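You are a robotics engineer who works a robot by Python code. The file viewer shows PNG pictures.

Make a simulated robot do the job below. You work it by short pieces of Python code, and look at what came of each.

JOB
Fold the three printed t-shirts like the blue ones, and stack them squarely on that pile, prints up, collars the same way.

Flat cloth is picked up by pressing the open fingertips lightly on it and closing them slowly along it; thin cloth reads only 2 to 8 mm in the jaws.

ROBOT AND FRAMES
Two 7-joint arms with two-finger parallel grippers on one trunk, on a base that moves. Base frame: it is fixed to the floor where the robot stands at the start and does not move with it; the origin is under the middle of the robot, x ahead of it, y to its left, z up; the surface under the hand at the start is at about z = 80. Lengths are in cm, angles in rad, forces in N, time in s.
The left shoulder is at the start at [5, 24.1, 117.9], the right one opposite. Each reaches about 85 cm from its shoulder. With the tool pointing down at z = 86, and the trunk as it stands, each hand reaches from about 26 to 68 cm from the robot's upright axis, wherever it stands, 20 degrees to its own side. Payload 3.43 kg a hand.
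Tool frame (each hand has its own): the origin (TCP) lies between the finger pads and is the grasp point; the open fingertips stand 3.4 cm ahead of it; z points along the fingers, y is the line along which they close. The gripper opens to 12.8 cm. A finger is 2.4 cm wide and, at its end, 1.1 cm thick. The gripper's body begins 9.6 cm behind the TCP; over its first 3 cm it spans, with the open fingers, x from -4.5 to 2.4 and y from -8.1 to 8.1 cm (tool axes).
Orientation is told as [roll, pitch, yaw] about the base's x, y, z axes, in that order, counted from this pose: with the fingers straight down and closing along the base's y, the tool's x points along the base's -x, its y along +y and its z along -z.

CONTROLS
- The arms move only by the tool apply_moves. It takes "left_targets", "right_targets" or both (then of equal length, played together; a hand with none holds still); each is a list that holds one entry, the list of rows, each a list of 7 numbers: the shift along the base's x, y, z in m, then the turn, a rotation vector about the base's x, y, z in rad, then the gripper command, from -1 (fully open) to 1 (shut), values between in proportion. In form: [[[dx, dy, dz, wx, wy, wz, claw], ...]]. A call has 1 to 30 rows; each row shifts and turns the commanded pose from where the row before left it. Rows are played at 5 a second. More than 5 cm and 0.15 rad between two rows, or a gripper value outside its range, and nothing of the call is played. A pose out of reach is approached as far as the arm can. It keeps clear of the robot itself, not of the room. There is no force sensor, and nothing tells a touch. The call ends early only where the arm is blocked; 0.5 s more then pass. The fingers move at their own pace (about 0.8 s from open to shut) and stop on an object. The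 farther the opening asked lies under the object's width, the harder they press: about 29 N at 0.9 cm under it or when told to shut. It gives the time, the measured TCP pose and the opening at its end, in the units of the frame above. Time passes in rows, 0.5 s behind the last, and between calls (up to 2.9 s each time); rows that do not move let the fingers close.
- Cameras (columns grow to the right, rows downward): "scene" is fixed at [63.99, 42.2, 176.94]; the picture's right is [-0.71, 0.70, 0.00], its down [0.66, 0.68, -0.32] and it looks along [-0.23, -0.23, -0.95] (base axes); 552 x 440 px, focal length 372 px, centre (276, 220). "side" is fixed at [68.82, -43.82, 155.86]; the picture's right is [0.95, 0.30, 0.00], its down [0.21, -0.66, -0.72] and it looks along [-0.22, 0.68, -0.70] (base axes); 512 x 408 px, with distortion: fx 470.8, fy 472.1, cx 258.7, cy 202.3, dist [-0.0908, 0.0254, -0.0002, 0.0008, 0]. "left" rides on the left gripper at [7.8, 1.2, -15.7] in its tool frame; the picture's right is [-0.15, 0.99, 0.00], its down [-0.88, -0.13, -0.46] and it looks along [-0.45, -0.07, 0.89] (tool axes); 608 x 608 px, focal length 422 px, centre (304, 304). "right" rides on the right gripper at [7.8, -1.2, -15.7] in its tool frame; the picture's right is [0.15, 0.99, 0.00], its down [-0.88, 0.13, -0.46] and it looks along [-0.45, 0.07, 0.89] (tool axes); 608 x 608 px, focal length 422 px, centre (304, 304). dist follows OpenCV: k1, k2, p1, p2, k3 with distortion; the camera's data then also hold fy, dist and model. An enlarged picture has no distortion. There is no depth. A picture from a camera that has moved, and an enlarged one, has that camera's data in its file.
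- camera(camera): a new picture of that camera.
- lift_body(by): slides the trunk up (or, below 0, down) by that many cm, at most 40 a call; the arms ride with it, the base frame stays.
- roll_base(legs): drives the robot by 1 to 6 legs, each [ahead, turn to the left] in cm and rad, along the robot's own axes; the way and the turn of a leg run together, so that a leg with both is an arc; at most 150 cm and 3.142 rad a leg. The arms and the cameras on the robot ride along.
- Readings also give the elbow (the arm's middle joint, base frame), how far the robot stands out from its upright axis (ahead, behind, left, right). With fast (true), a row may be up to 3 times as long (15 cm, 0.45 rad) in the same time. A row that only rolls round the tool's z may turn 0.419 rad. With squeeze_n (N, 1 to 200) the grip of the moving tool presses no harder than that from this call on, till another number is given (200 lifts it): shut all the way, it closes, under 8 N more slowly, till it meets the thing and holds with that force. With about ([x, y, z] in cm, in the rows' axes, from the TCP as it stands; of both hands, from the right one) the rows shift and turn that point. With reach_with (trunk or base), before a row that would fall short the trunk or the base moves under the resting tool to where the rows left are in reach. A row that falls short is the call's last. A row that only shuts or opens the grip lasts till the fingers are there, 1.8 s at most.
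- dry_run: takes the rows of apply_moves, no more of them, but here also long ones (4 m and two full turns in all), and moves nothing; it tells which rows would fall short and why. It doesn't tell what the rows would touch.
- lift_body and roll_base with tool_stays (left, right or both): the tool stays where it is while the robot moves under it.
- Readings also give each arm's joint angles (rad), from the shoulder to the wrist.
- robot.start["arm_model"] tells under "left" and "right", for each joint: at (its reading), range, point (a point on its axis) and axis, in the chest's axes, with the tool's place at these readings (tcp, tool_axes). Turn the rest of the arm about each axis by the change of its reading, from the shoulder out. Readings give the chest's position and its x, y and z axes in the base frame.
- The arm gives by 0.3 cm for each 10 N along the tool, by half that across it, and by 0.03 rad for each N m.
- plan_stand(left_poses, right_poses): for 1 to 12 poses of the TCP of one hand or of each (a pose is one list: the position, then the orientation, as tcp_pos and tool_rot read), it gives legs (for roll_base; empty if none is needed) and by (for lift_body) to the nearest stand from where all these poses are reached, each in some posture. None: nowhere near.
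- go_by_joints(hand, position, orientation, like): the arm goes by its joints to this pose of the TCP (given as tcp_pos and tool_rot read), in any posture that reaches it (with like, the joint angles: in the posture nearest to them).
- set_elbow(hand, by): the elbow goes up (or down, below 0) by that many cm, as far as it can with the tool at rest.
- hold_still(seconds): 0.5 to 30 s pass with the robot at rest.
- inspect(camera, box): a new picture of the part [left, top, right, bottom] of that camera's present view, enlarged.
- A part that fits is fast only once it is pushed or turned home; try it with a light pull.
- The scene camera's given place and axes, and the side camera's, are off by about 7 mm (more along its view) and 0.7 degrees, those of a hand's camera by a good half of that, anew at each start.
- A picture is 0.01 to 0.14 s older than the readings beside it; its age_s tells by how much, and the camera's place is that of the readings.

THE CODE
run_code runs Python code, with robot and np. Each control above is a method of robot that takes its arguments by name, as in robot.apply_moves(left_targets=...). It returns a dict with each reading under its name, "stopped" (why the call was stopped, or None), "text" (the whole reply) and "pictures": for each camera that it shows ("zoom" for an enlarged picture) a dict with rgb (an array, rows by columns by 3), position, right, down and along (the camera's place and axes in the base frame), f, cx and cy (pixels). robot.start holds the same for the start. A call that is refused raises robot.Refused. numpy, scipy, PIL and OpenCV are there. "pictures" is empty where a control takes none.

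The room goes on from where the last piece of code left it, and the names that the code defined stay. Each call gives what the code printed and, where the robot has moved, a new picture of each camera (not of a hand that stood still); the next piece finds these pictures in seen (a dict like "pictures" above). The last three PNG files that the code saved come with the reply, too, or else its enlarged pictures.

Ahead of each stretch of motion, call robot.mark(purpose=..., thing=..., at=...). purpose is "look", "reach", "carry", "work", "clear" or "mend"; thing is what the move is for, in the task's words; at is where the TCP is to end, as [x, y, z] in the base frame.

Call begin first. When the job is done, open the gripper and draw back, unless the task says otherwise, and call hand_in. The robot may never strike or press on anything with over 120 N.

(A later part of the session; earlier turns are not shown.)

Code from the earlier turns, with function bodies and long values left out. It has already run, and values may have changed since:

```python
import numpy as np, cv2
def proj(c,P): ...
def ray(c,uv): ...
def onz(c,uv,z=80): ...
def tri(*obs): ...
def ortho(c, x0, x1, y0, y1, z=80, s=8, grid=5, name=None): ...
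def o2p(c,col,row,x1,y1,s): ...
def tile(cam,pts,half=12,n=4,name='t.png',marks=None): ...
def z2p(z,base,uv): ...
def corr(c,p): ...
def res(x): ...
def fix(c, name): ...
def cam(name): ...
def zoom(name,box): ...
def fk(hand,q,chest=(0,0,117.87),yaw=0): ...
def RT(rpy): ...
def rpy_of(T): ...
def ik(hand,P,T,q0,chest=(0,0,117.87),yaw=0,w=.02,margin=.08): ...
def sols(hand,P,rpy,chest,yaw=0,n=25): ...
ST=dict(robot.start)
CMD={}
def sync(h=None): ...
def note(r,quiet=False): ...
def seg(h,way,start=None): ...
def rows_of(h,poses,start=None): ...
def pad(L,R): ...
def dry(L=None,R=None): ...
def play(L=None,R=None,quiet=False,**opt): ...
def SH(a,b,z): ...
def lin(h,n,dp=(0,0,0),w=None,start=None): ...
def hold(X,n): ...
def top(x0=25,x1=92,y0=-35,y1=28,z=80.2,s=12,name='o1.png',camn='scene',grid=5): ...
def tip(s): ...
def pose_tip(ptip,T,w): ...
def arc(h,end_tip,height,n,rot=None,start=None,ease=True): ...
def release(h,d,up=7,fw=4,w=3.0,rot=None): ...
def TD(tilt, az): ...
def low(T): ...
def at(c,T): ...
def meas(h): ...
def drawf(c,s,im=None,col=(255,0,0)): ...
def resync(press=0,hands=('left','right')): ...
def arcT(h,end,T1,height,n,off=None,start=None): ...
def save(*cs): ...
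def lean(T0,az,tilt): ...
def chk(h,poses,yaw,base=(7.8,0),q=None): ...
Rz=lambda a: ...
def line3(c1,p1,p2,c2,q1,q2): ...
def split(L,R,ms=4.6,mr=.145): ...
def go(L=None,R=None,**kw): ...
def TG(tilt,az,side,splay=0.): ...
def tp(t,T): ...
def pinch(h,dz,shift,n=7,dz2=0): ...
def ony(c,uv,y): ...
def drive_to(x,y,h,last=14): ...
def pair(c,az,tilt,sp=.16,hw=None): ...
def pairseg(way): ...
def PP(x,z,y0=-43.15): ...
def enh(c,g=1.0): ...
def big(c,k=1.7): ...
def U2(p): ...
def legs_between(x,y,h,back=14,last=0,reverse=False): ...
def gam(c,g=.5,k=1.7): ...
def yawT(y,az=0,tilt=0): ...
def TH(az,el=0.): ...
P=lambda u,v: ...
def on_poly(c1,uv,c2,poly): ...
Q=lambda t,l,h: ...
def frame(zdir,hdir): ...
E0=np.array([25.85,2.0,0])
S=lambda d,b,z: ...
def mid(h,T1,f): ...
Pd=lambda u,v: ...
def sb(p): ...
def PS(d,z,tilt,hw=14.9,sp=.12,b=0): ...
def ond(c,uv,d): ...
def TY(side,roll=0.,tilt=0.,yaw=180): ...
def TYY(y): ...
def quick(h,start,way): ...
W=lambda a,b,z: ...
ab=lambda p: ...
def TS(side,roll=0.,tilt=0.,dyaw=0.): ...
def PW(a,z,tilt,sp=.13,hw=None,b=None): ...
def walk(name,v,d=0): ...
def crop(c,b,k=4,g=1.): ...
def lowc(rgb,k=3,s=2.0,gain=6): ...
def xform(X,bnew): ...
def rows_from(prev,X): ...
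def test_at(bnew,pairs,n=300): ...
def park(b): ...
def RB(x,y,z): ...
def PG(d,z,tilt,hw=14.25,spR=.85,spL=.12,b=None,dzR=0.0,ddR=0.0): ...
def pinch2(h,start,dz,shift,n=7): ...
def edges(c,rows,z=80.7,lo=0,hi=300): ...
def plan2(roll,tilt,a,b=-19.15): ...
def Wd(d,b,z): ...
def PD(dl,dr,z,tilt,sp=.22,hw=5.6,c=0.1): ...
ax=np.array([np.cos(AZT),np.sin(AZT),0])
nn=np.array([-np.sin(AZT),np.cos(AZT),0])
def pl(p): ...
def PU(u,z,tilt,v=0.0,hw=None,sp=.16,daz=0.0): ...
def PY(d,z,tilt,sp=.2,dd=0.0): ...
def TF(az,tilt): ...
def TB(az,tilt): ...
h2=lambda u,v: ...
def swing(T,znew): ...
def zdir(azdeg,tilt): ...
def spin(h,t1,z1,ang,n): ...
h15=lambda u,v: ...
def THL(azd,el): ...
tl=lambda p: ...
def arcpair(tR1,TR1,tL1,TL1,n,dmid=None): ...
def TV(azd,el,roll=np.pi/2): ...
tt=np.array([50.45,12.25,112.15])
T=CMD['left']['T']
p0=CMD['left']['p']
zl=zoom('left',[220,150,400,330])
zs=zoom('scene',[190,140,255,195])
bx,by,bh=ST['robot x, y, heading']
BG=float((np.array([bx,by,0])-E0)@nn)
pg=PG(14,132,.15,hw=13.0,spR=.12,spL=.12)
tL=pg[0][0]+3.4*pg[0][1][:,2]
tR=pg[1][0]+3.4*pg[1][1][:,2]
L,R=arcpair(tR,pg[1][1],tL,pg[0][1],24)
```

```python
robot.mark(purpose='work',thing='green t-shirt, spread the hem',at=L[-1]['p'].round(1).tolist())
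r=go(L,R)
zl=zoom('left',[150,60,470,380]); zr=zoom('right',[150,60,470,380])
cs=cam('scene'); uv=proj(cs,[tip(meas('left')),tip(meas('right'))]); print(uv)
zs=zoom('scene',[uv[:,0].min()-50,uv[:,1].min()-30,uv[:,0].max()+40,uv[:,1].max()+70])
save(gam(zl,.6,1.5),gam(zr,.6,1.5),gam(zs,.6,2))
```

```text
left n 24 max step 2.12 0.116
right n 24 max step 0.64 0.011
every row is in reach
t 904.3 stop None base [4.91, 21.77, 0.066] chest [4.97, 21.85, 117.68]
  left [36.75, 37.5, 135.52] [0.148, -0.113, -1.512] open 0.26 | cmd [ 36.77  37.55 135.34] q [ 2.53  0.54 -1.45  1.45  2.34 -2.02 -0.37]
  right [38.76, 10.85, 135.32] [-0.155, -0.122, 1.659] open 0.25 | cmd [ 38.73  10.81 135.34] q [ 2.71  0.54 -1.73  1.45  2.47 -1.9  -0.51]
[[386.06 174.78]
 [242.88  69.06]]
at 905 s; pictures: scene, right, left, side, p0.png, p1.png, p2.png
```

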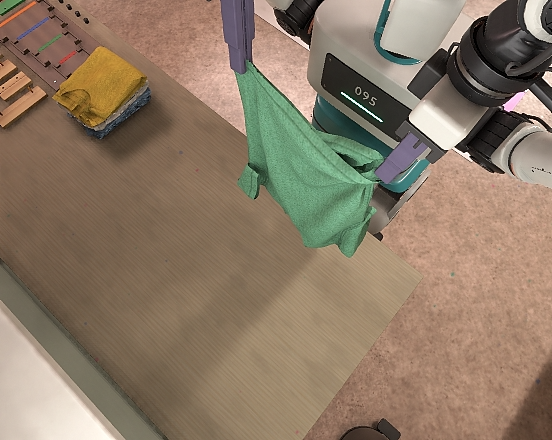

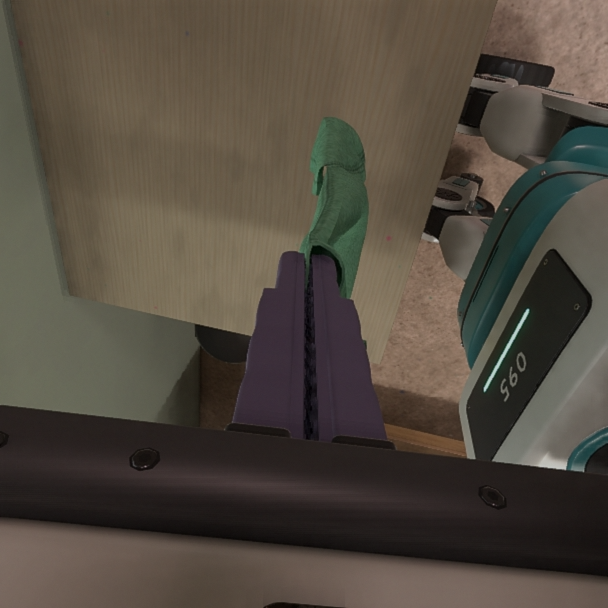

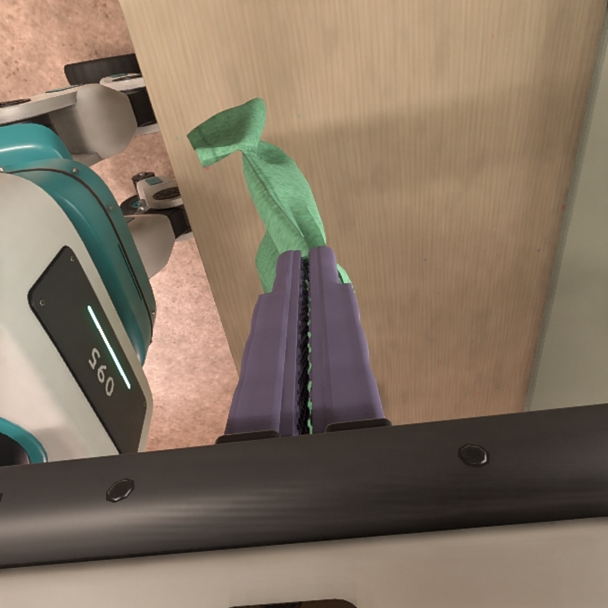

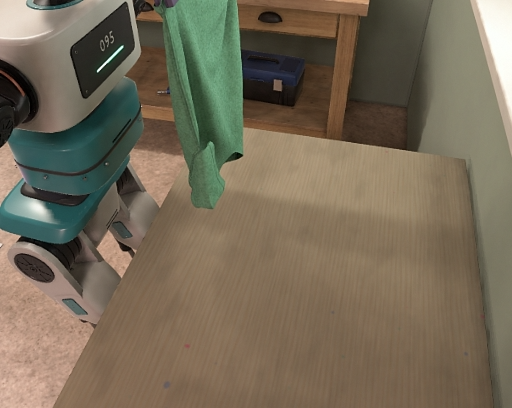

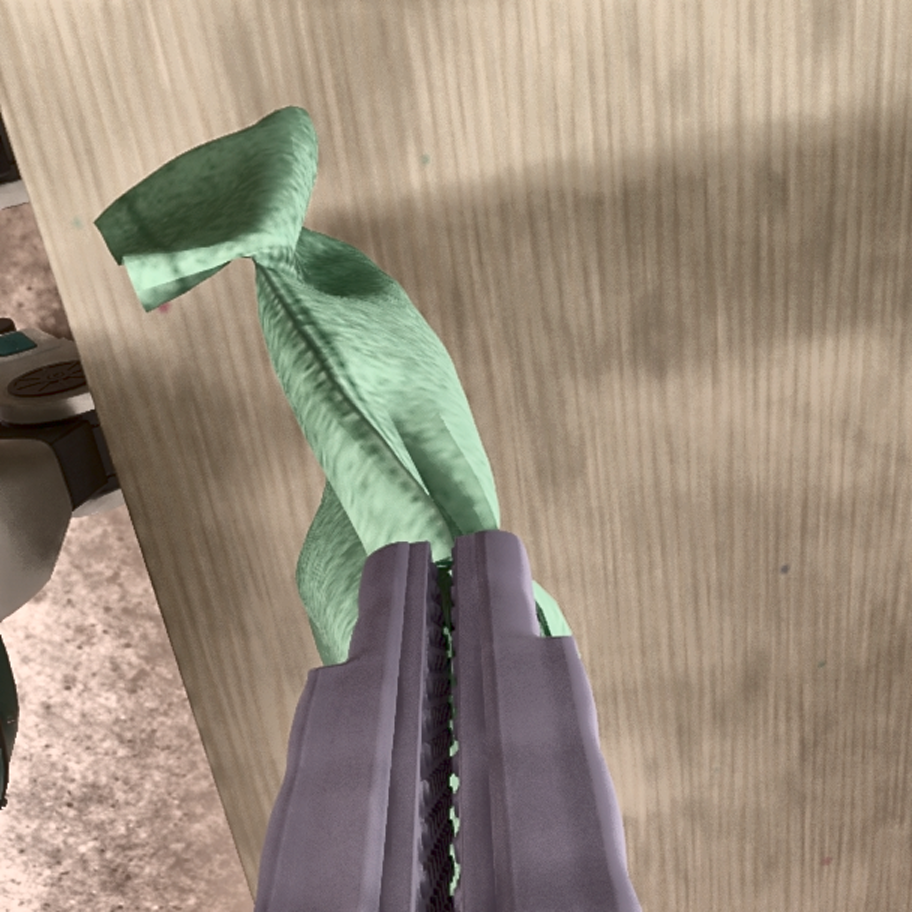

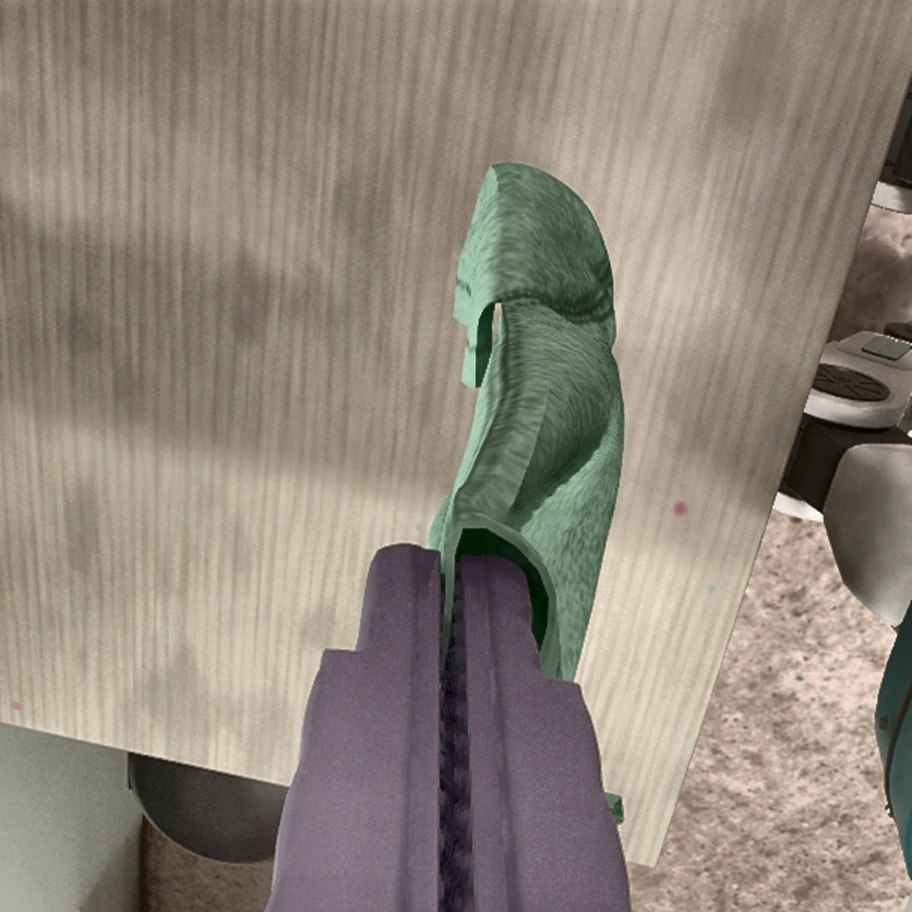

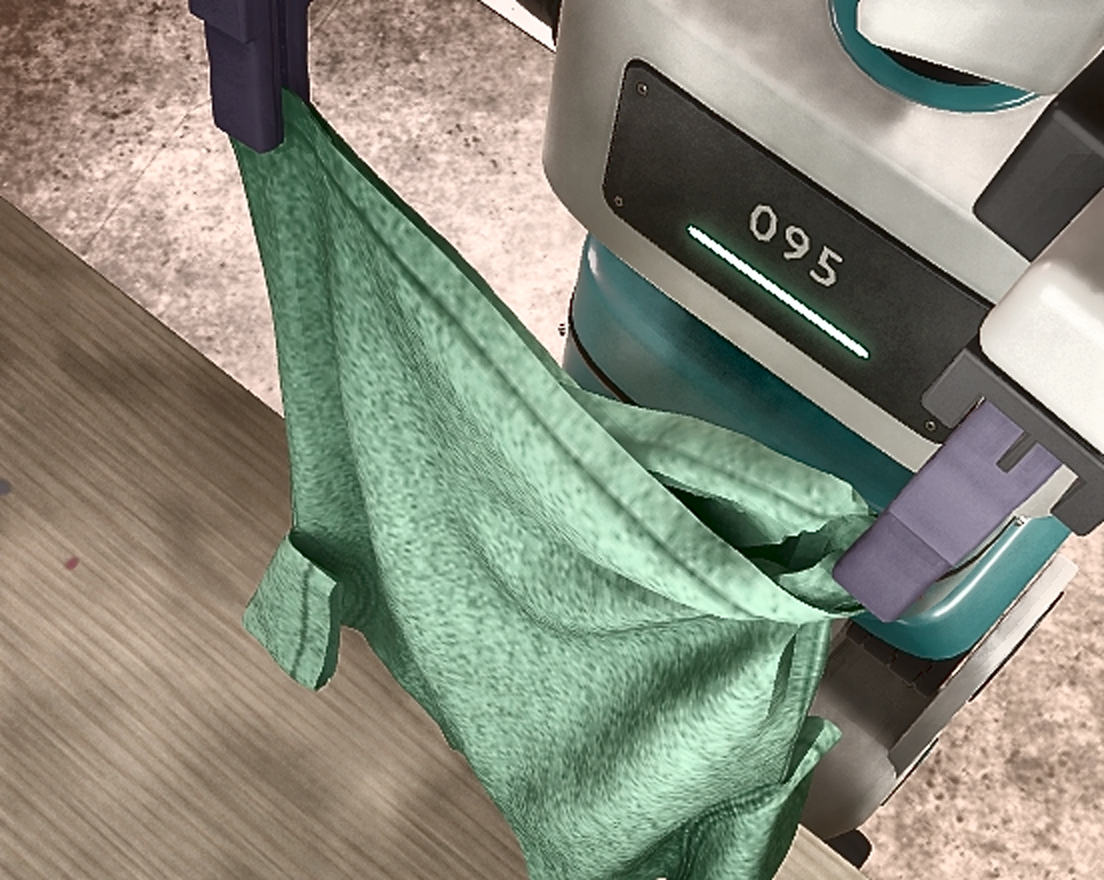

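```python
zs=zoom('scene',[315,125,405,200]); zl=zoom('left',[240,170,380,310]); zd=zoom('side',[130,0,290,220])
save(gam(zs,.6,2),gam(zl,.6,1.5),gam(zd,.6,2))
```

```text
at 906 s; pictures: p0.png, p1.png, p2.png
```

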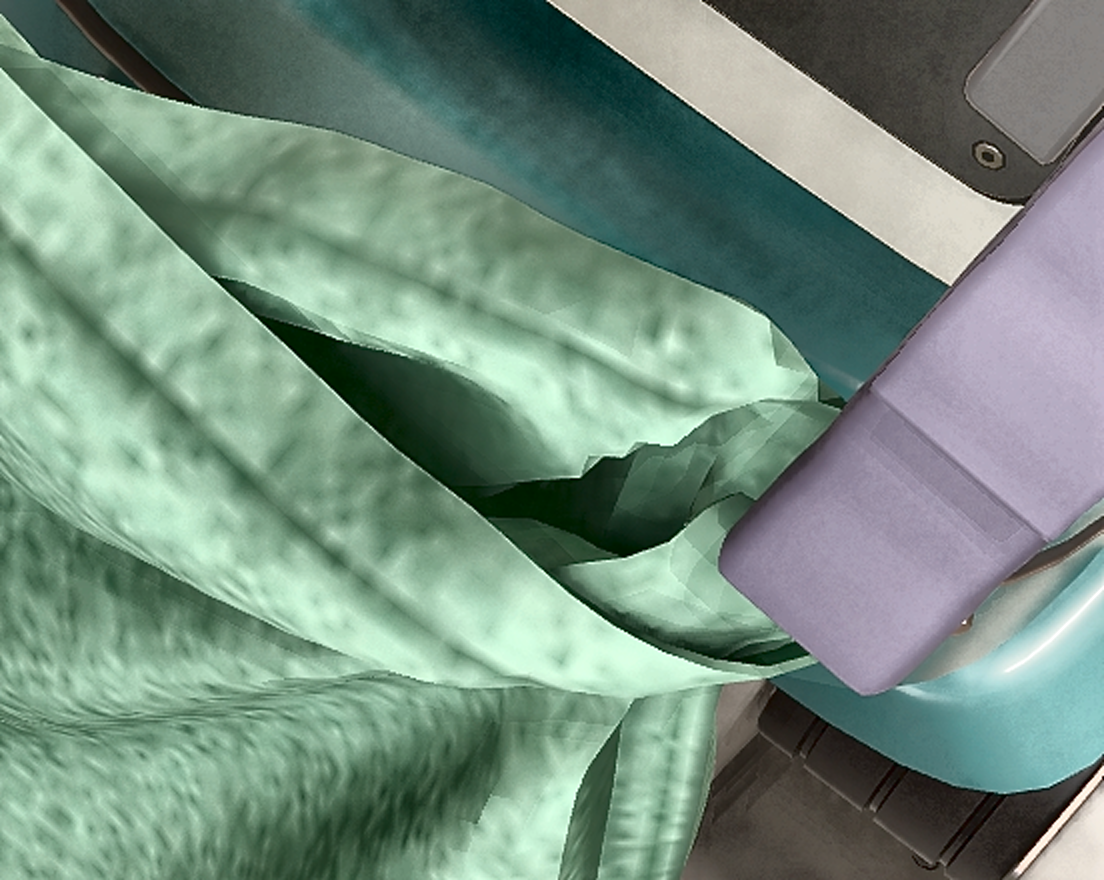

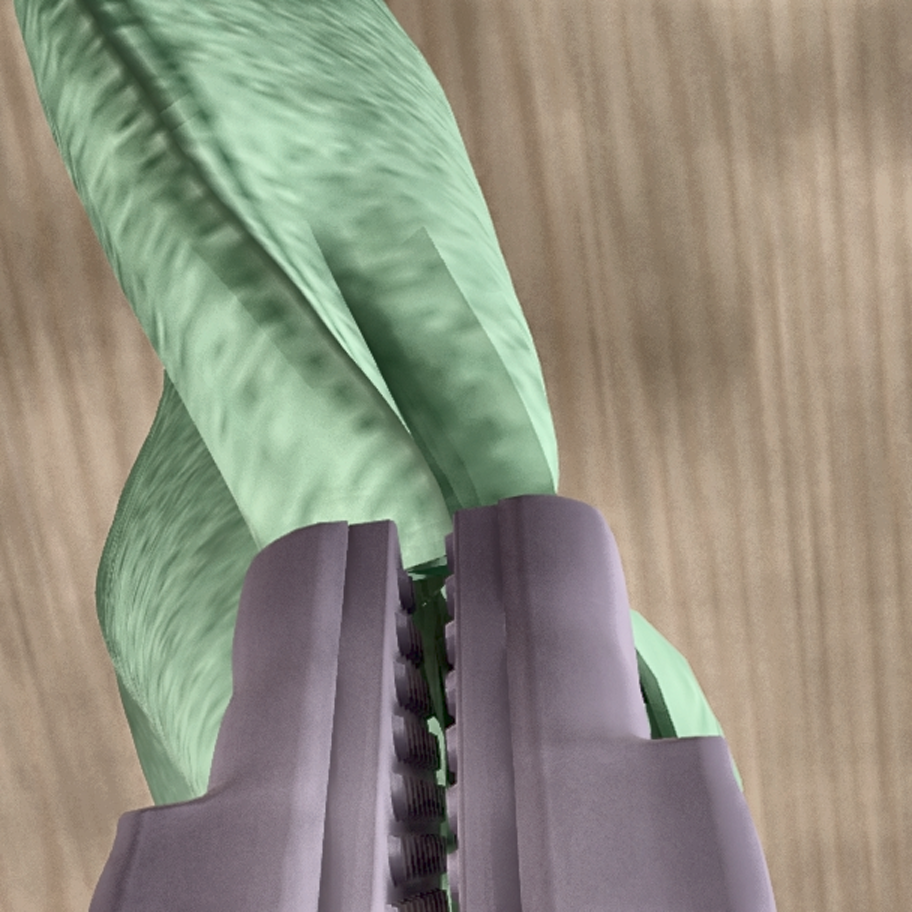

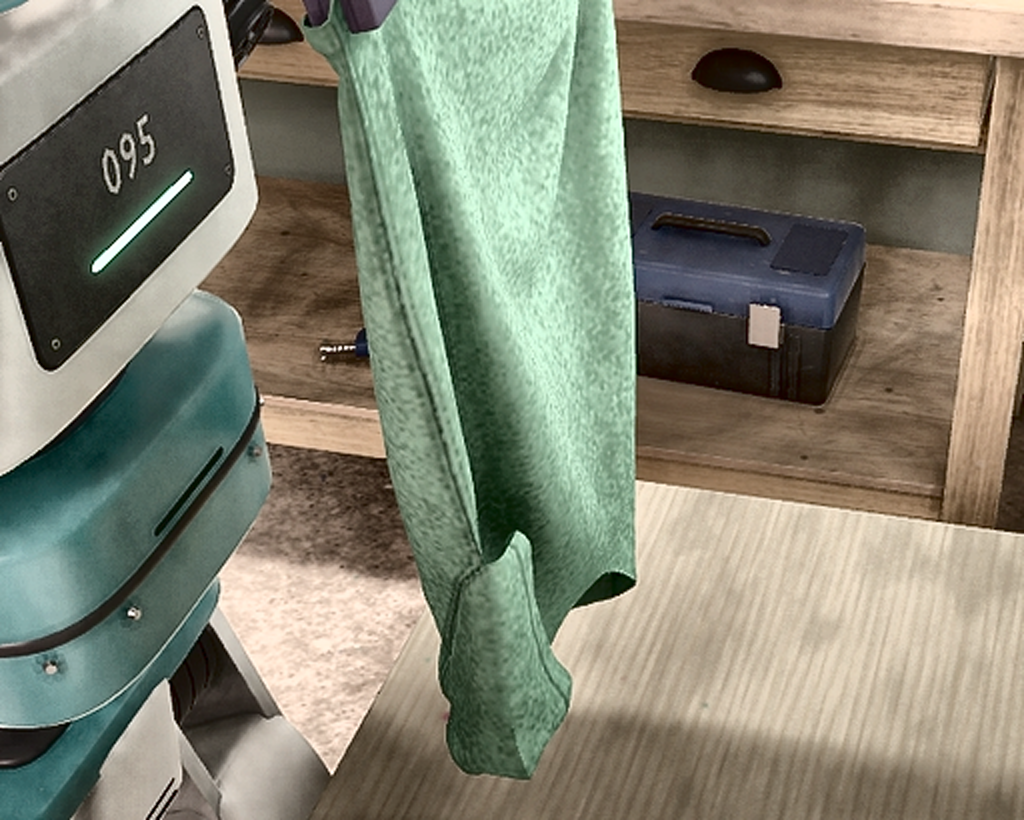

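```python
zl=zoom('left',[160,70,380,290]); zr=zoom('right',[230,90,430,290]); zs=zoom('scene',[225,140,390,272]); zd=zoom('side',[150,100,270,220])
im=np.hstack([gam(zl,.6,1.2),gam(zr,.6,1.2)])
save(im,gam(zs,.6,2),gam(zd,.6,2))
```

```text
at 906 s; pictures: p0.png, p1.png, p2.png
```

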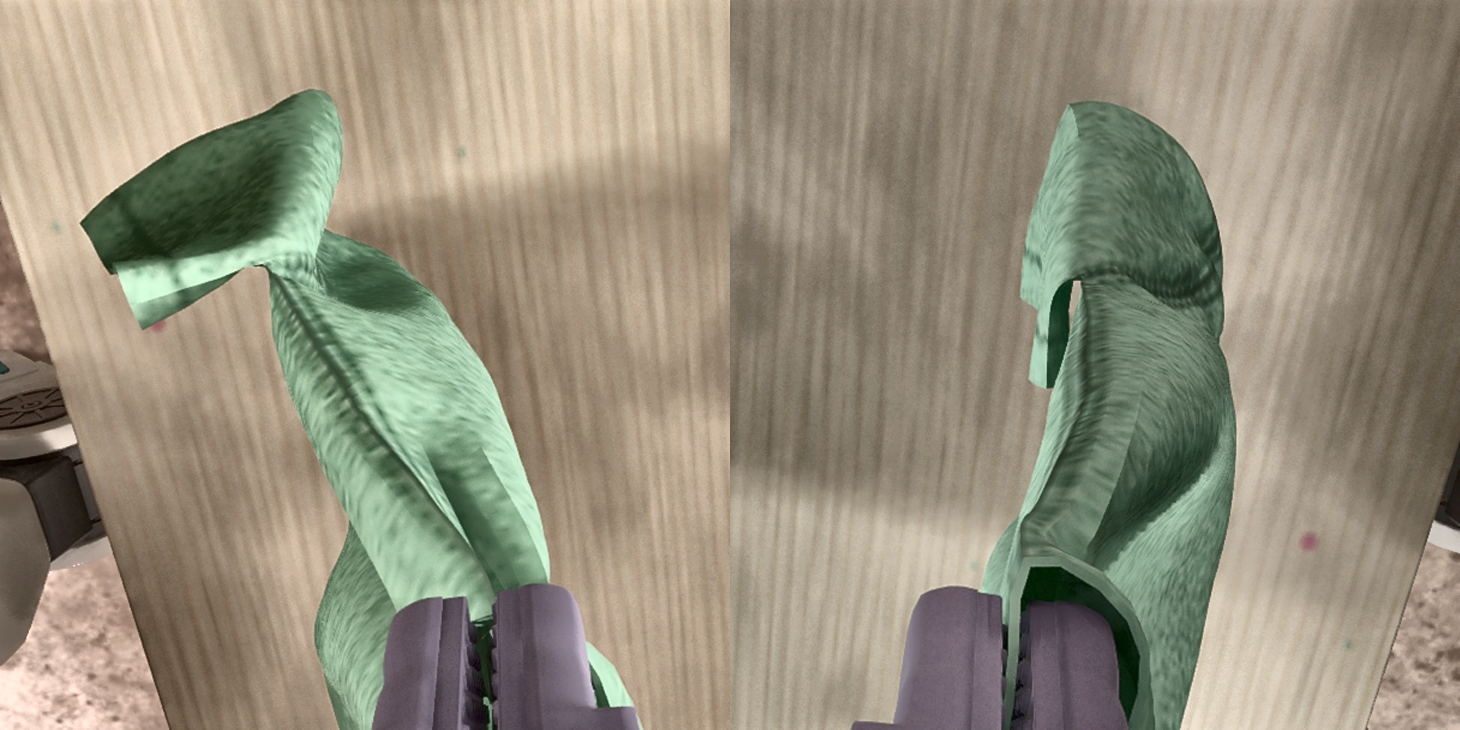

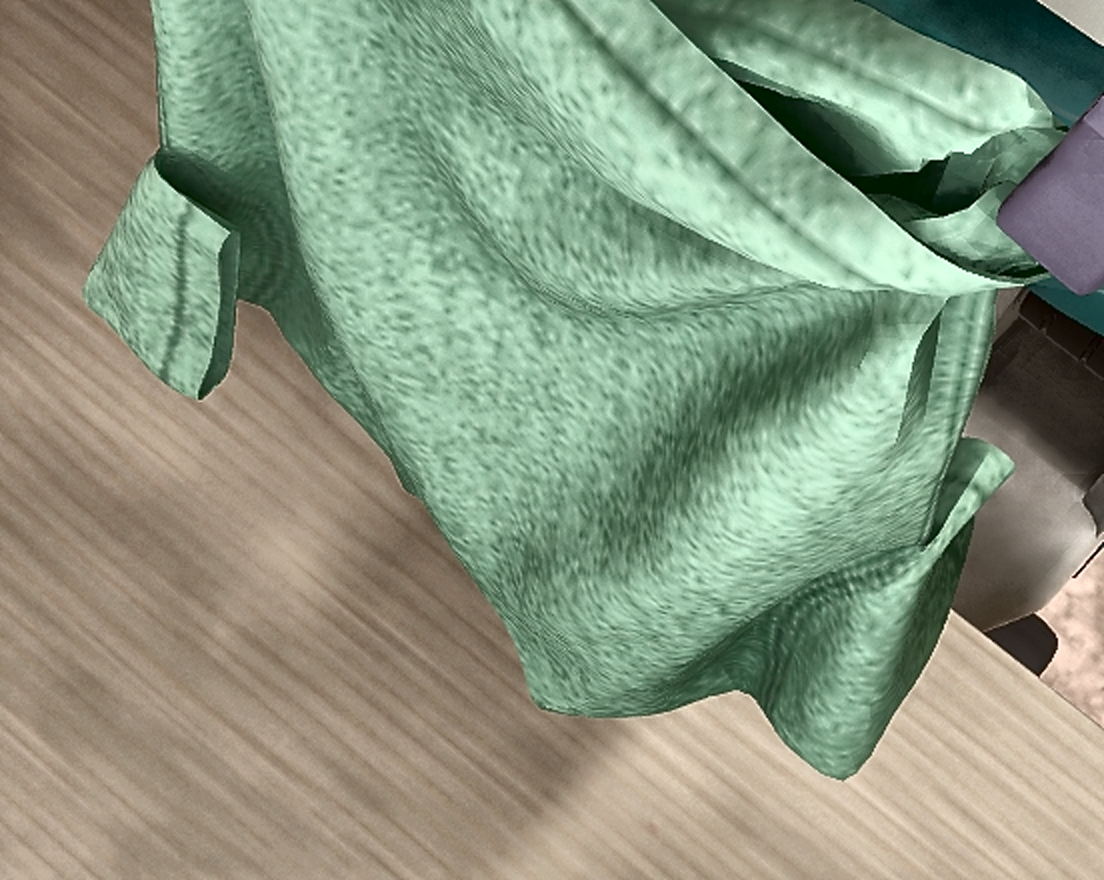

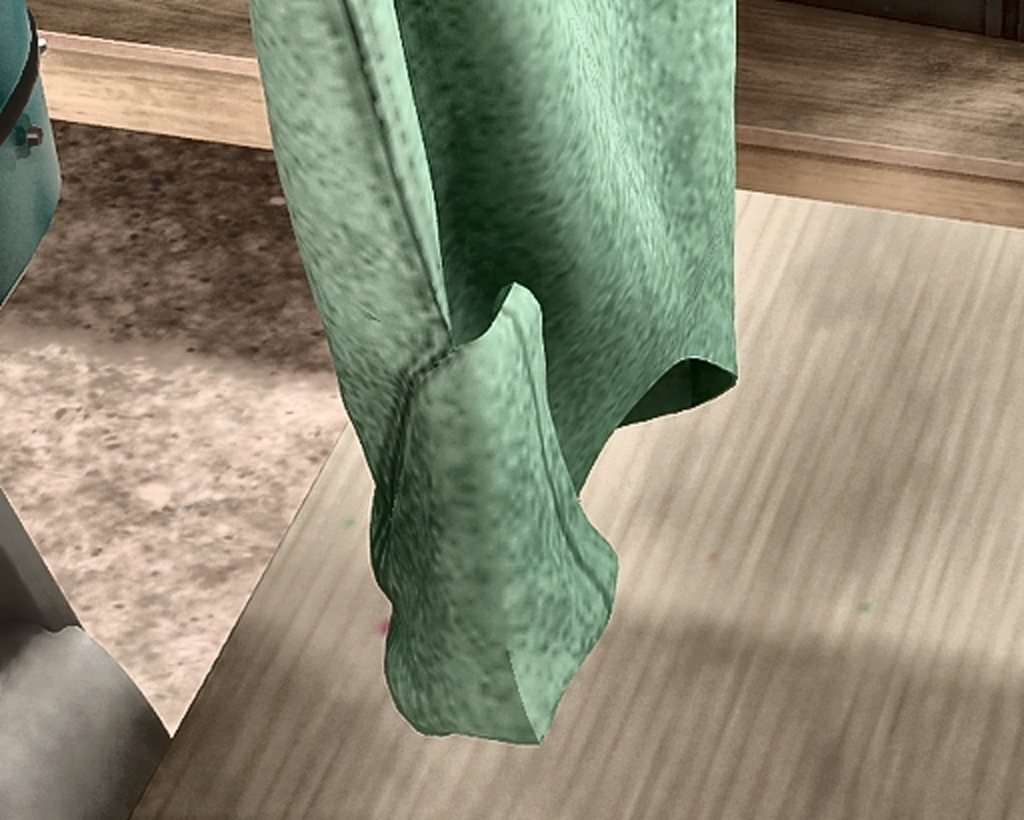

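```python
pL,e=tri((zl,(270/1.2,270/1.2)),(zs,h2(922,547))); print('L',pL.round(2),sb(pL),e)
pR,e=tri((zr,((1082-730)/1.2,278/1.2)),(zs,h2(160,150)),(zd,h2(452,350))); print('R',pR.round(2),sb(pR),e)
print(np.linalg.norm(pL-tip(meas('left'))),np.linalg.norm(pR-tip(meas('right'))),sb(tip(meas('left'))),sb(tip(meas('right'))))
```

```text
L [ 35.    38.12 110.32] [ 11.8  35.4 110.3] [0.02, 0.02]
R [ 41.06  12.75 107.34] [ 16.    9.6 107.3] [0.04, 0.04, 0.04]
22.000390173526647 24.75416458573745 [ 14.   34.2 132.2] [ 14.    8.3 132. ]
at 906 s; pictures: none, as the robot has not moved
```

```python
hwN=13.4
def PGn(d,z,tilt,dz,dd): return PG(d-dd/2,z-dz/2,tilt,hw=hwN,spR=.12,spL=.12,dzR=dz,ddR=dd)
robot.mark(purpose='carry',thing='green t-shirt, lay it on the table',at=S(-1,BG,135).round(1).tolist())
r=note(robot.roll_base(legs=[[-15,0]])); resync(); CMD['left']['w']=0; CMD['right']['w']=0
print(sb(tip(meas('left'))),sb(tip(meas('right'))))
L,R=pairseg([(6,PGn(-2.2,124.5,.15,2,0),0),(5,PGn(-2.6,118,.15,2,0),0)])
print(dry(*split(L,R)))
```

```text
t 908.4 stop None base [-9.93, 20.83, 0.069] chest [-10.0, 20.75, 117.67]
  left [21.75, 36.45, 135.52] [0.148, -0.112, -1.513] open 0.26 | cmd [ 36.77  37.55 135.34] q [ 2.53  0.55 -1.45  1.45  2.34 -2.02 -0.37]
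  right [23.76, 9.88, 135.33] [-0.155, -0.12, 1.657] open 0.25 | cmd [ 38.73  10.81 135.34] q [ 2.71  0.54 -1.73  1.45  2.47 -1.89 -0.51]
[ -1.1  34.3 132.2] [ -1.    8.4 132. ]
left n 11 max step 1.54 0.001
right n 11 max step 1.38 0.001
every row is in reach
True
at 908 s; pictures: scene, right, left, side
```

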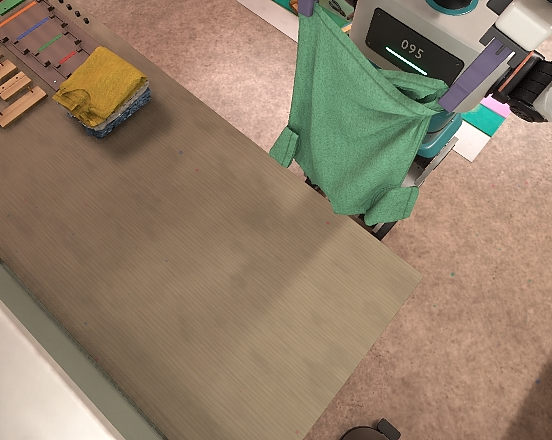

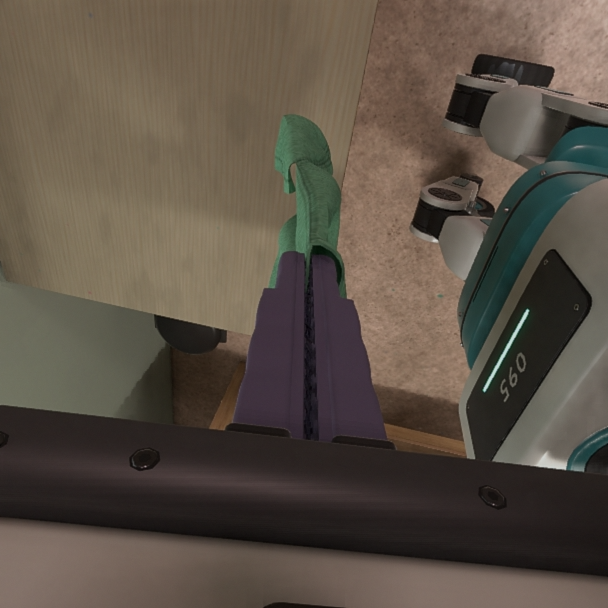

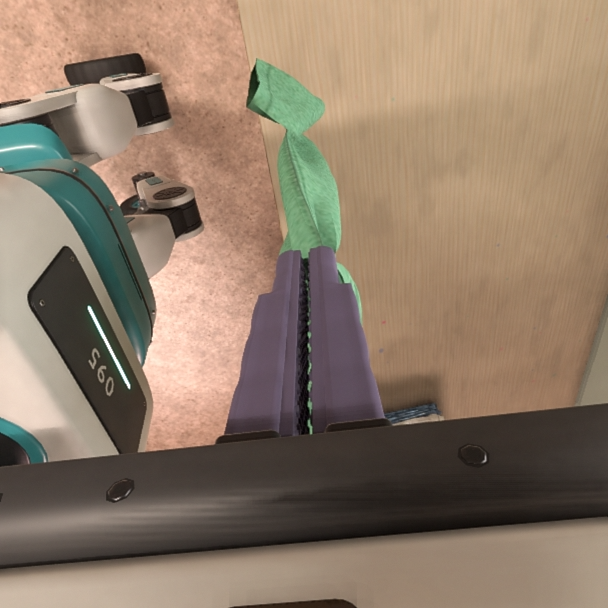

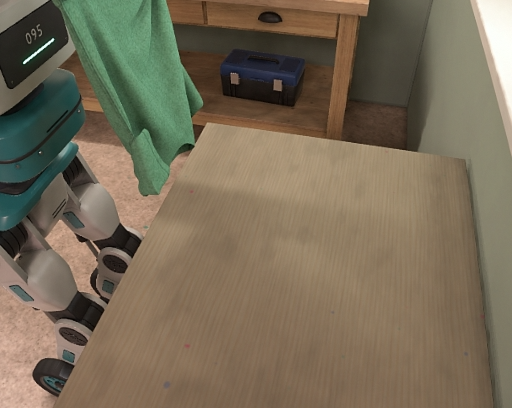

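```python
for nm,a,b in [('cuff under',(235,232),(517,285)),('cuff top',(200,398),(617,560)),('bend',(88,290),(540,742))]:
    p,e=tri((zs,h2(*a)),(zd,h2(*b))); print(nm,sb(p),e,(proj(zr,[p])[0]*1.2+[730,0]).round())
for nm,a,b in [('L cuff under',(1012,465),(125,290)),('L cuff top',(965,440),(82,225)),('L bend',(845,778),(320,92))]:
    p,e=tri((zs,h2(*a)),(zl,(b[0]/1.2,b[1]/1.2))); print(nm,sb(p),e)
note(robot.hold_still(seconds=2),quiet=True)
zs2=zoom('scene',[255,60,445,240]); zd2=zoom('side',[80,40,240,220])
save(gam(zs2,.6,2),gam(zd2,.6,2))
```

```text
cuff under [ 16.4  13.1 106.9] [0.1, 0.1] [1048.  391.]
cuff top [18.6 13.3 97.9] [0.0, 0.0] [1021.  298.]
bend [18.   7.2 96.7] [0.18, 0.18] [1072.  105.]
L cuff under [  8.   35.7 110.3] [0.11, 0.11]
L cuff top [  6.1  35.2 104.8] [1.24, 1.24]
L bend [14.5 37.9 98.2] [0.0, 0.0]
at 914 s; pictures: scene, side, p0.png, p1.png
```

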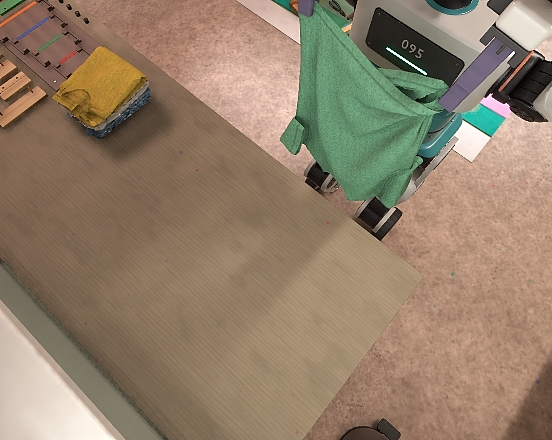

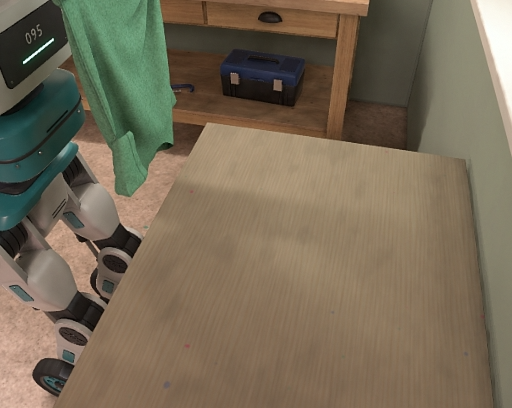

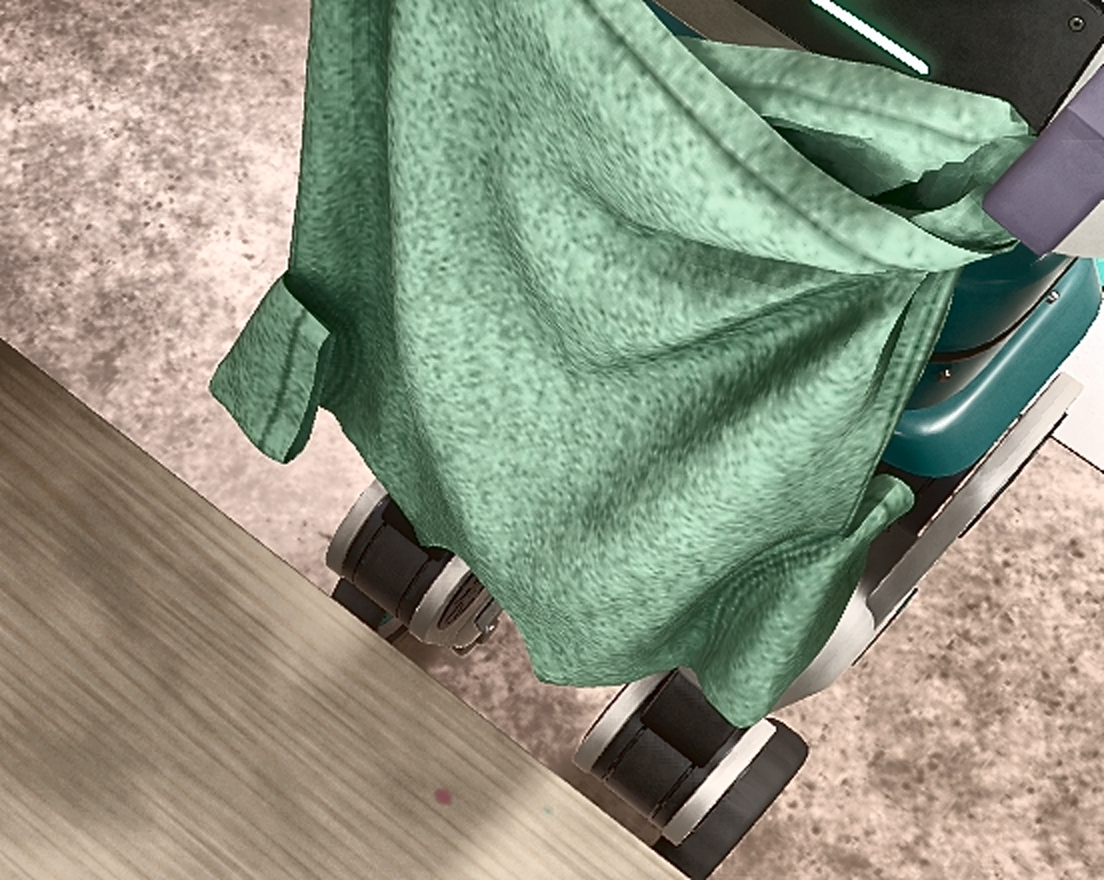

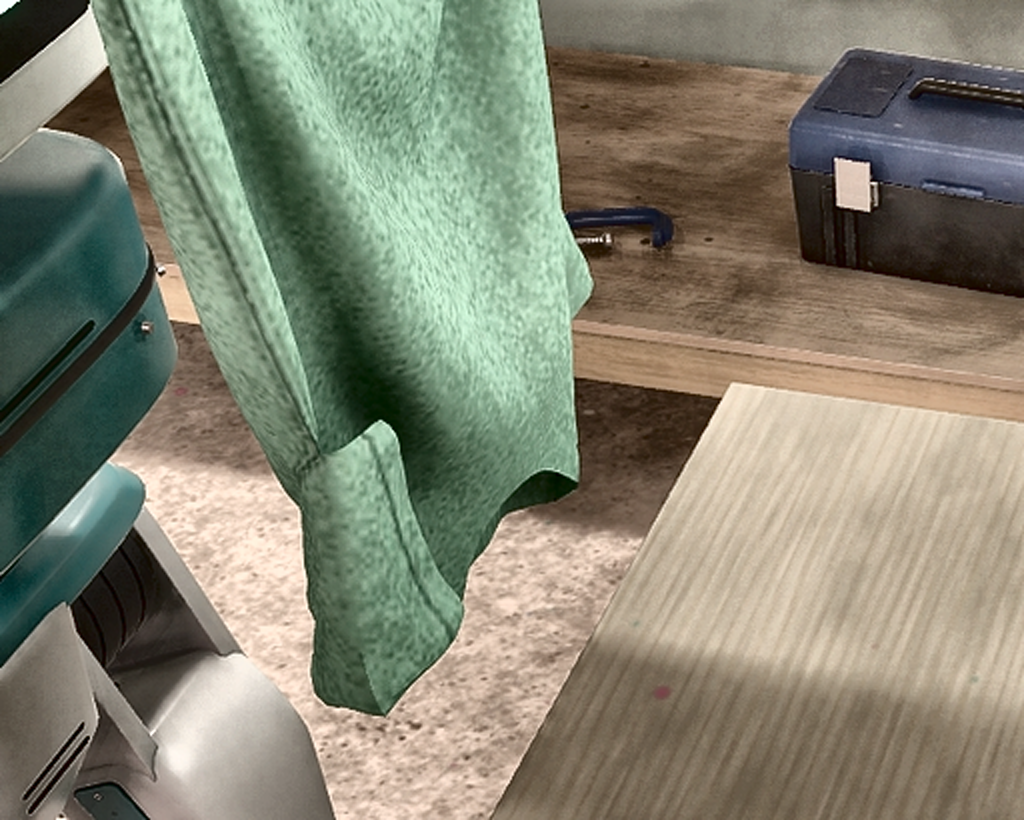

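```python
def PGt(d,z,tilt,ang,dd=0.0,b=None,D=26.6):
    """ang>0: left hand higher"""
    return PG(d-dd/2,z+D/2*np.sin(ang),tilt,hw=D/2*np.cos(ang),spR=.12+ang*.6,spL=.12-ang*.3,dzR=-D*np.sin(ang),ddR=dd,b=b)
L,R=pairseg([(5,PGt(-2.5,129.5,.15,.22),0),(5,PGt(-3.5,127,.15,.45),0)])
robot.mark(purpose='work',thing='green t-shirt, let the sleeve swing out',at=R[-1]['p'].round(1).tolist())
r=go(L,R)
note(robot.hold_still(seconds=1.5),quiet=True)
zs2=zoom('scene',[255,60,455,240]); zd2=zoom('side',[70,60,250,260]); zr2=zoom('right',[150,40,450,340])
save(gam(zs2,.6,2),gam(zd2,.6,2),gam(zr2,.6,1.3))
```

```text
left n 10 max step 0.39 0.014
right n 10 max step 1.16 0.028
every row is in reach
t 916.9 stop None base [-9.96, 20.83, 0.069] chest [-9.92, 20.77, 117.72]
  left [19.46, 34.81, 136.08] [0.149, 0.008, -1.494] open 0.26 | cmd [ 19.42  34.79 136.15] q [ 2.72  0.44 -1.66  1.43  2.46 -2.01 -0.42]
  right [21.31, 9.76, 124.35] [-0.156, -0.388, 1.707] open 0.25 | cmd [ 21.31   9.67 124.32] q [ 2.55  0.92 -1.66  2.01  2.44 -1.5  -0.39]
at 919 s; pictures: scene, right, left, side, p0.png, p1.png, p2.png
```

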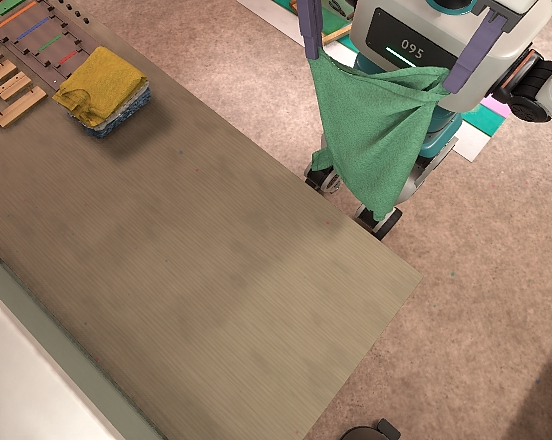

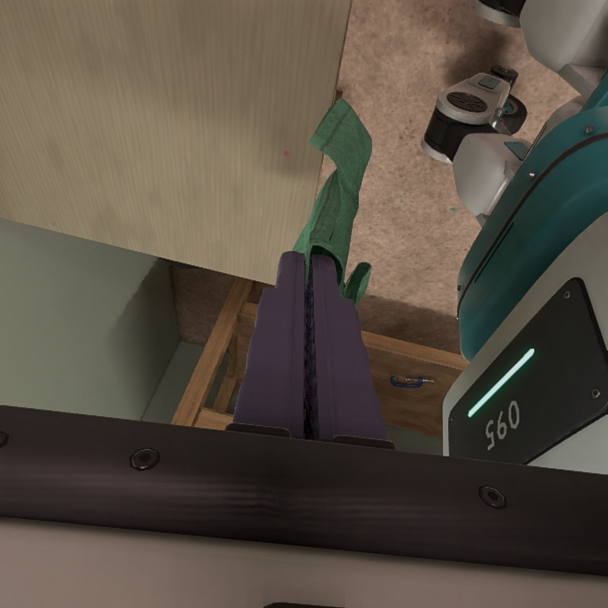

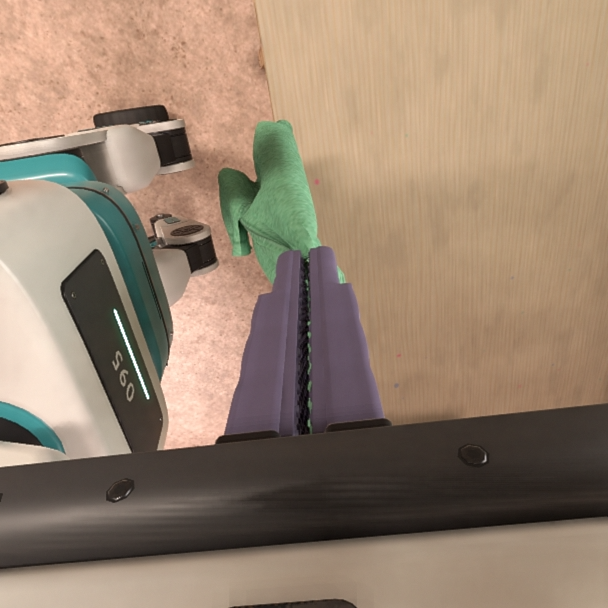

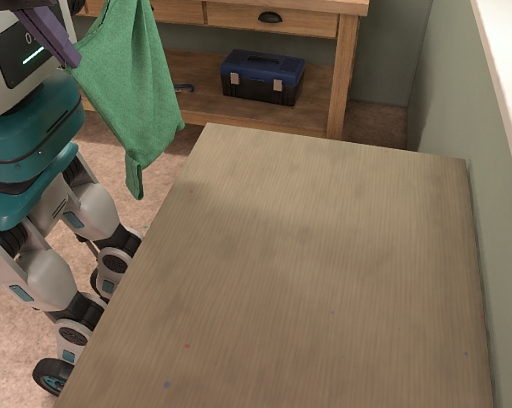

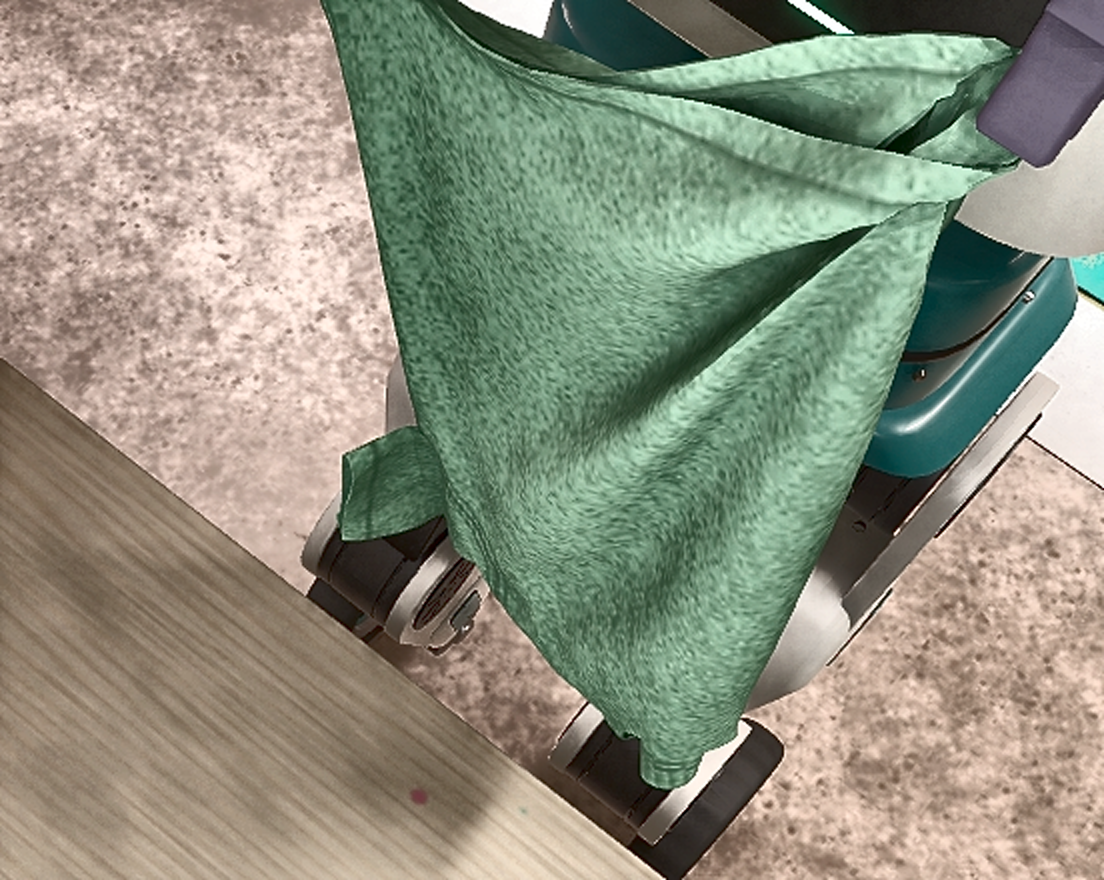

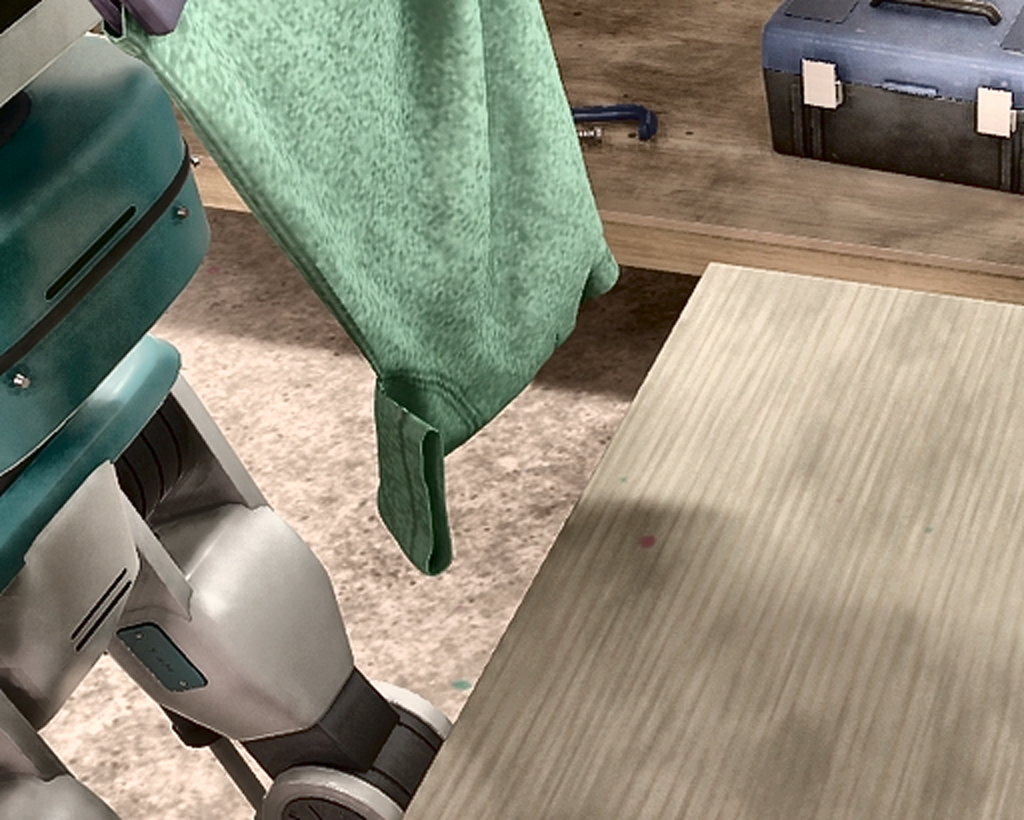

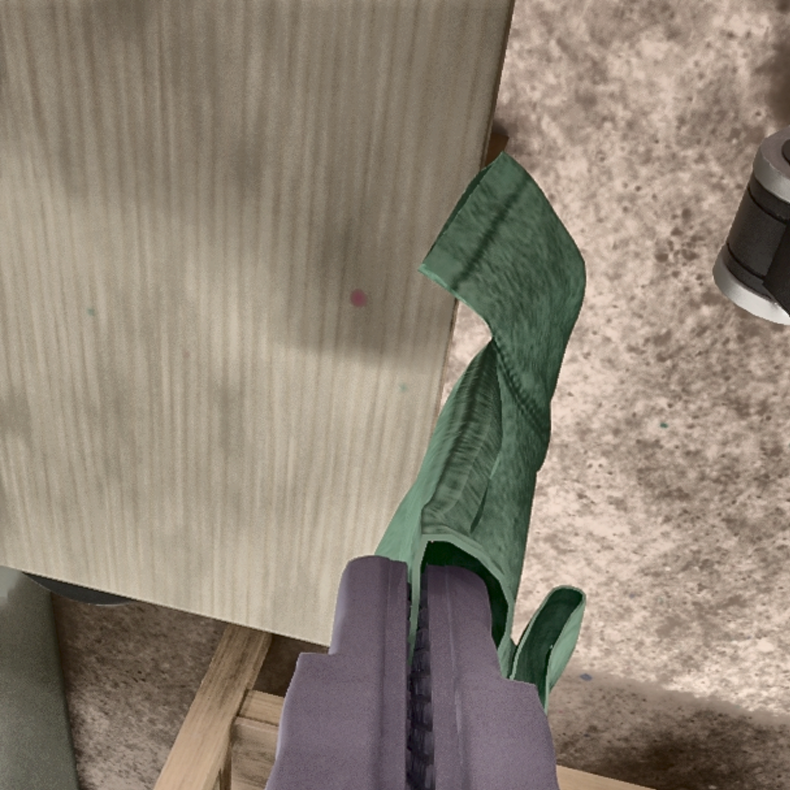

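```python
L,R=pairseg([(5,PGt(-3.5,123,.15,.27,b=BG-.8),0),(6,PGt(-3.2,119,.15,.08,b=BG-1.5),0)])
robot.mark(purpose='carry',thing='green t-shirt, lay it on the table',at=R[-1]['p'].round(1).tolist())
r=go(L,R)
zs2=zoom('scene',[255,60,455,240]); zd2=zoom('side',[50,60,250,260]); zr2=zoom('right',[150,40,450,340]); zl2=zoom('left',[150,40,450,340])
save(gam(zs2,.6,2),gam(zd2,.6,2),np.hstack([gam(zl2,.6,1.1),gam(zr2,.6,1.1)]))
```

```text
left n 11 max step 1.31 0.011
right n 11 max step 0.48 0.022
every row is in reach
t 921.3 stop None base [-9.96, 20.83, 0.069] chest [-9.91, 20.81, 117.71]
  left [19.65, 35.02, 123.38] [0.152, -0.092, -1.508] open 0.26 | cmd [ 19.71  34.97 123.41] q [ 2.6   0.68 -1.7   1.94  2.39 -1.64 -0.28]
  right [21.7, 7.78, 121.4] [-0.148, -0.167, 1.671] open 0.25 | cmd [ 21.73   7.64 121.25] q [ 2.55  0.85 -1.7   2.05  2.35 -1.6  -0.34]
at 922 s; pictures: scene, right, left, side, p0.png, p1.png, p2.png
```

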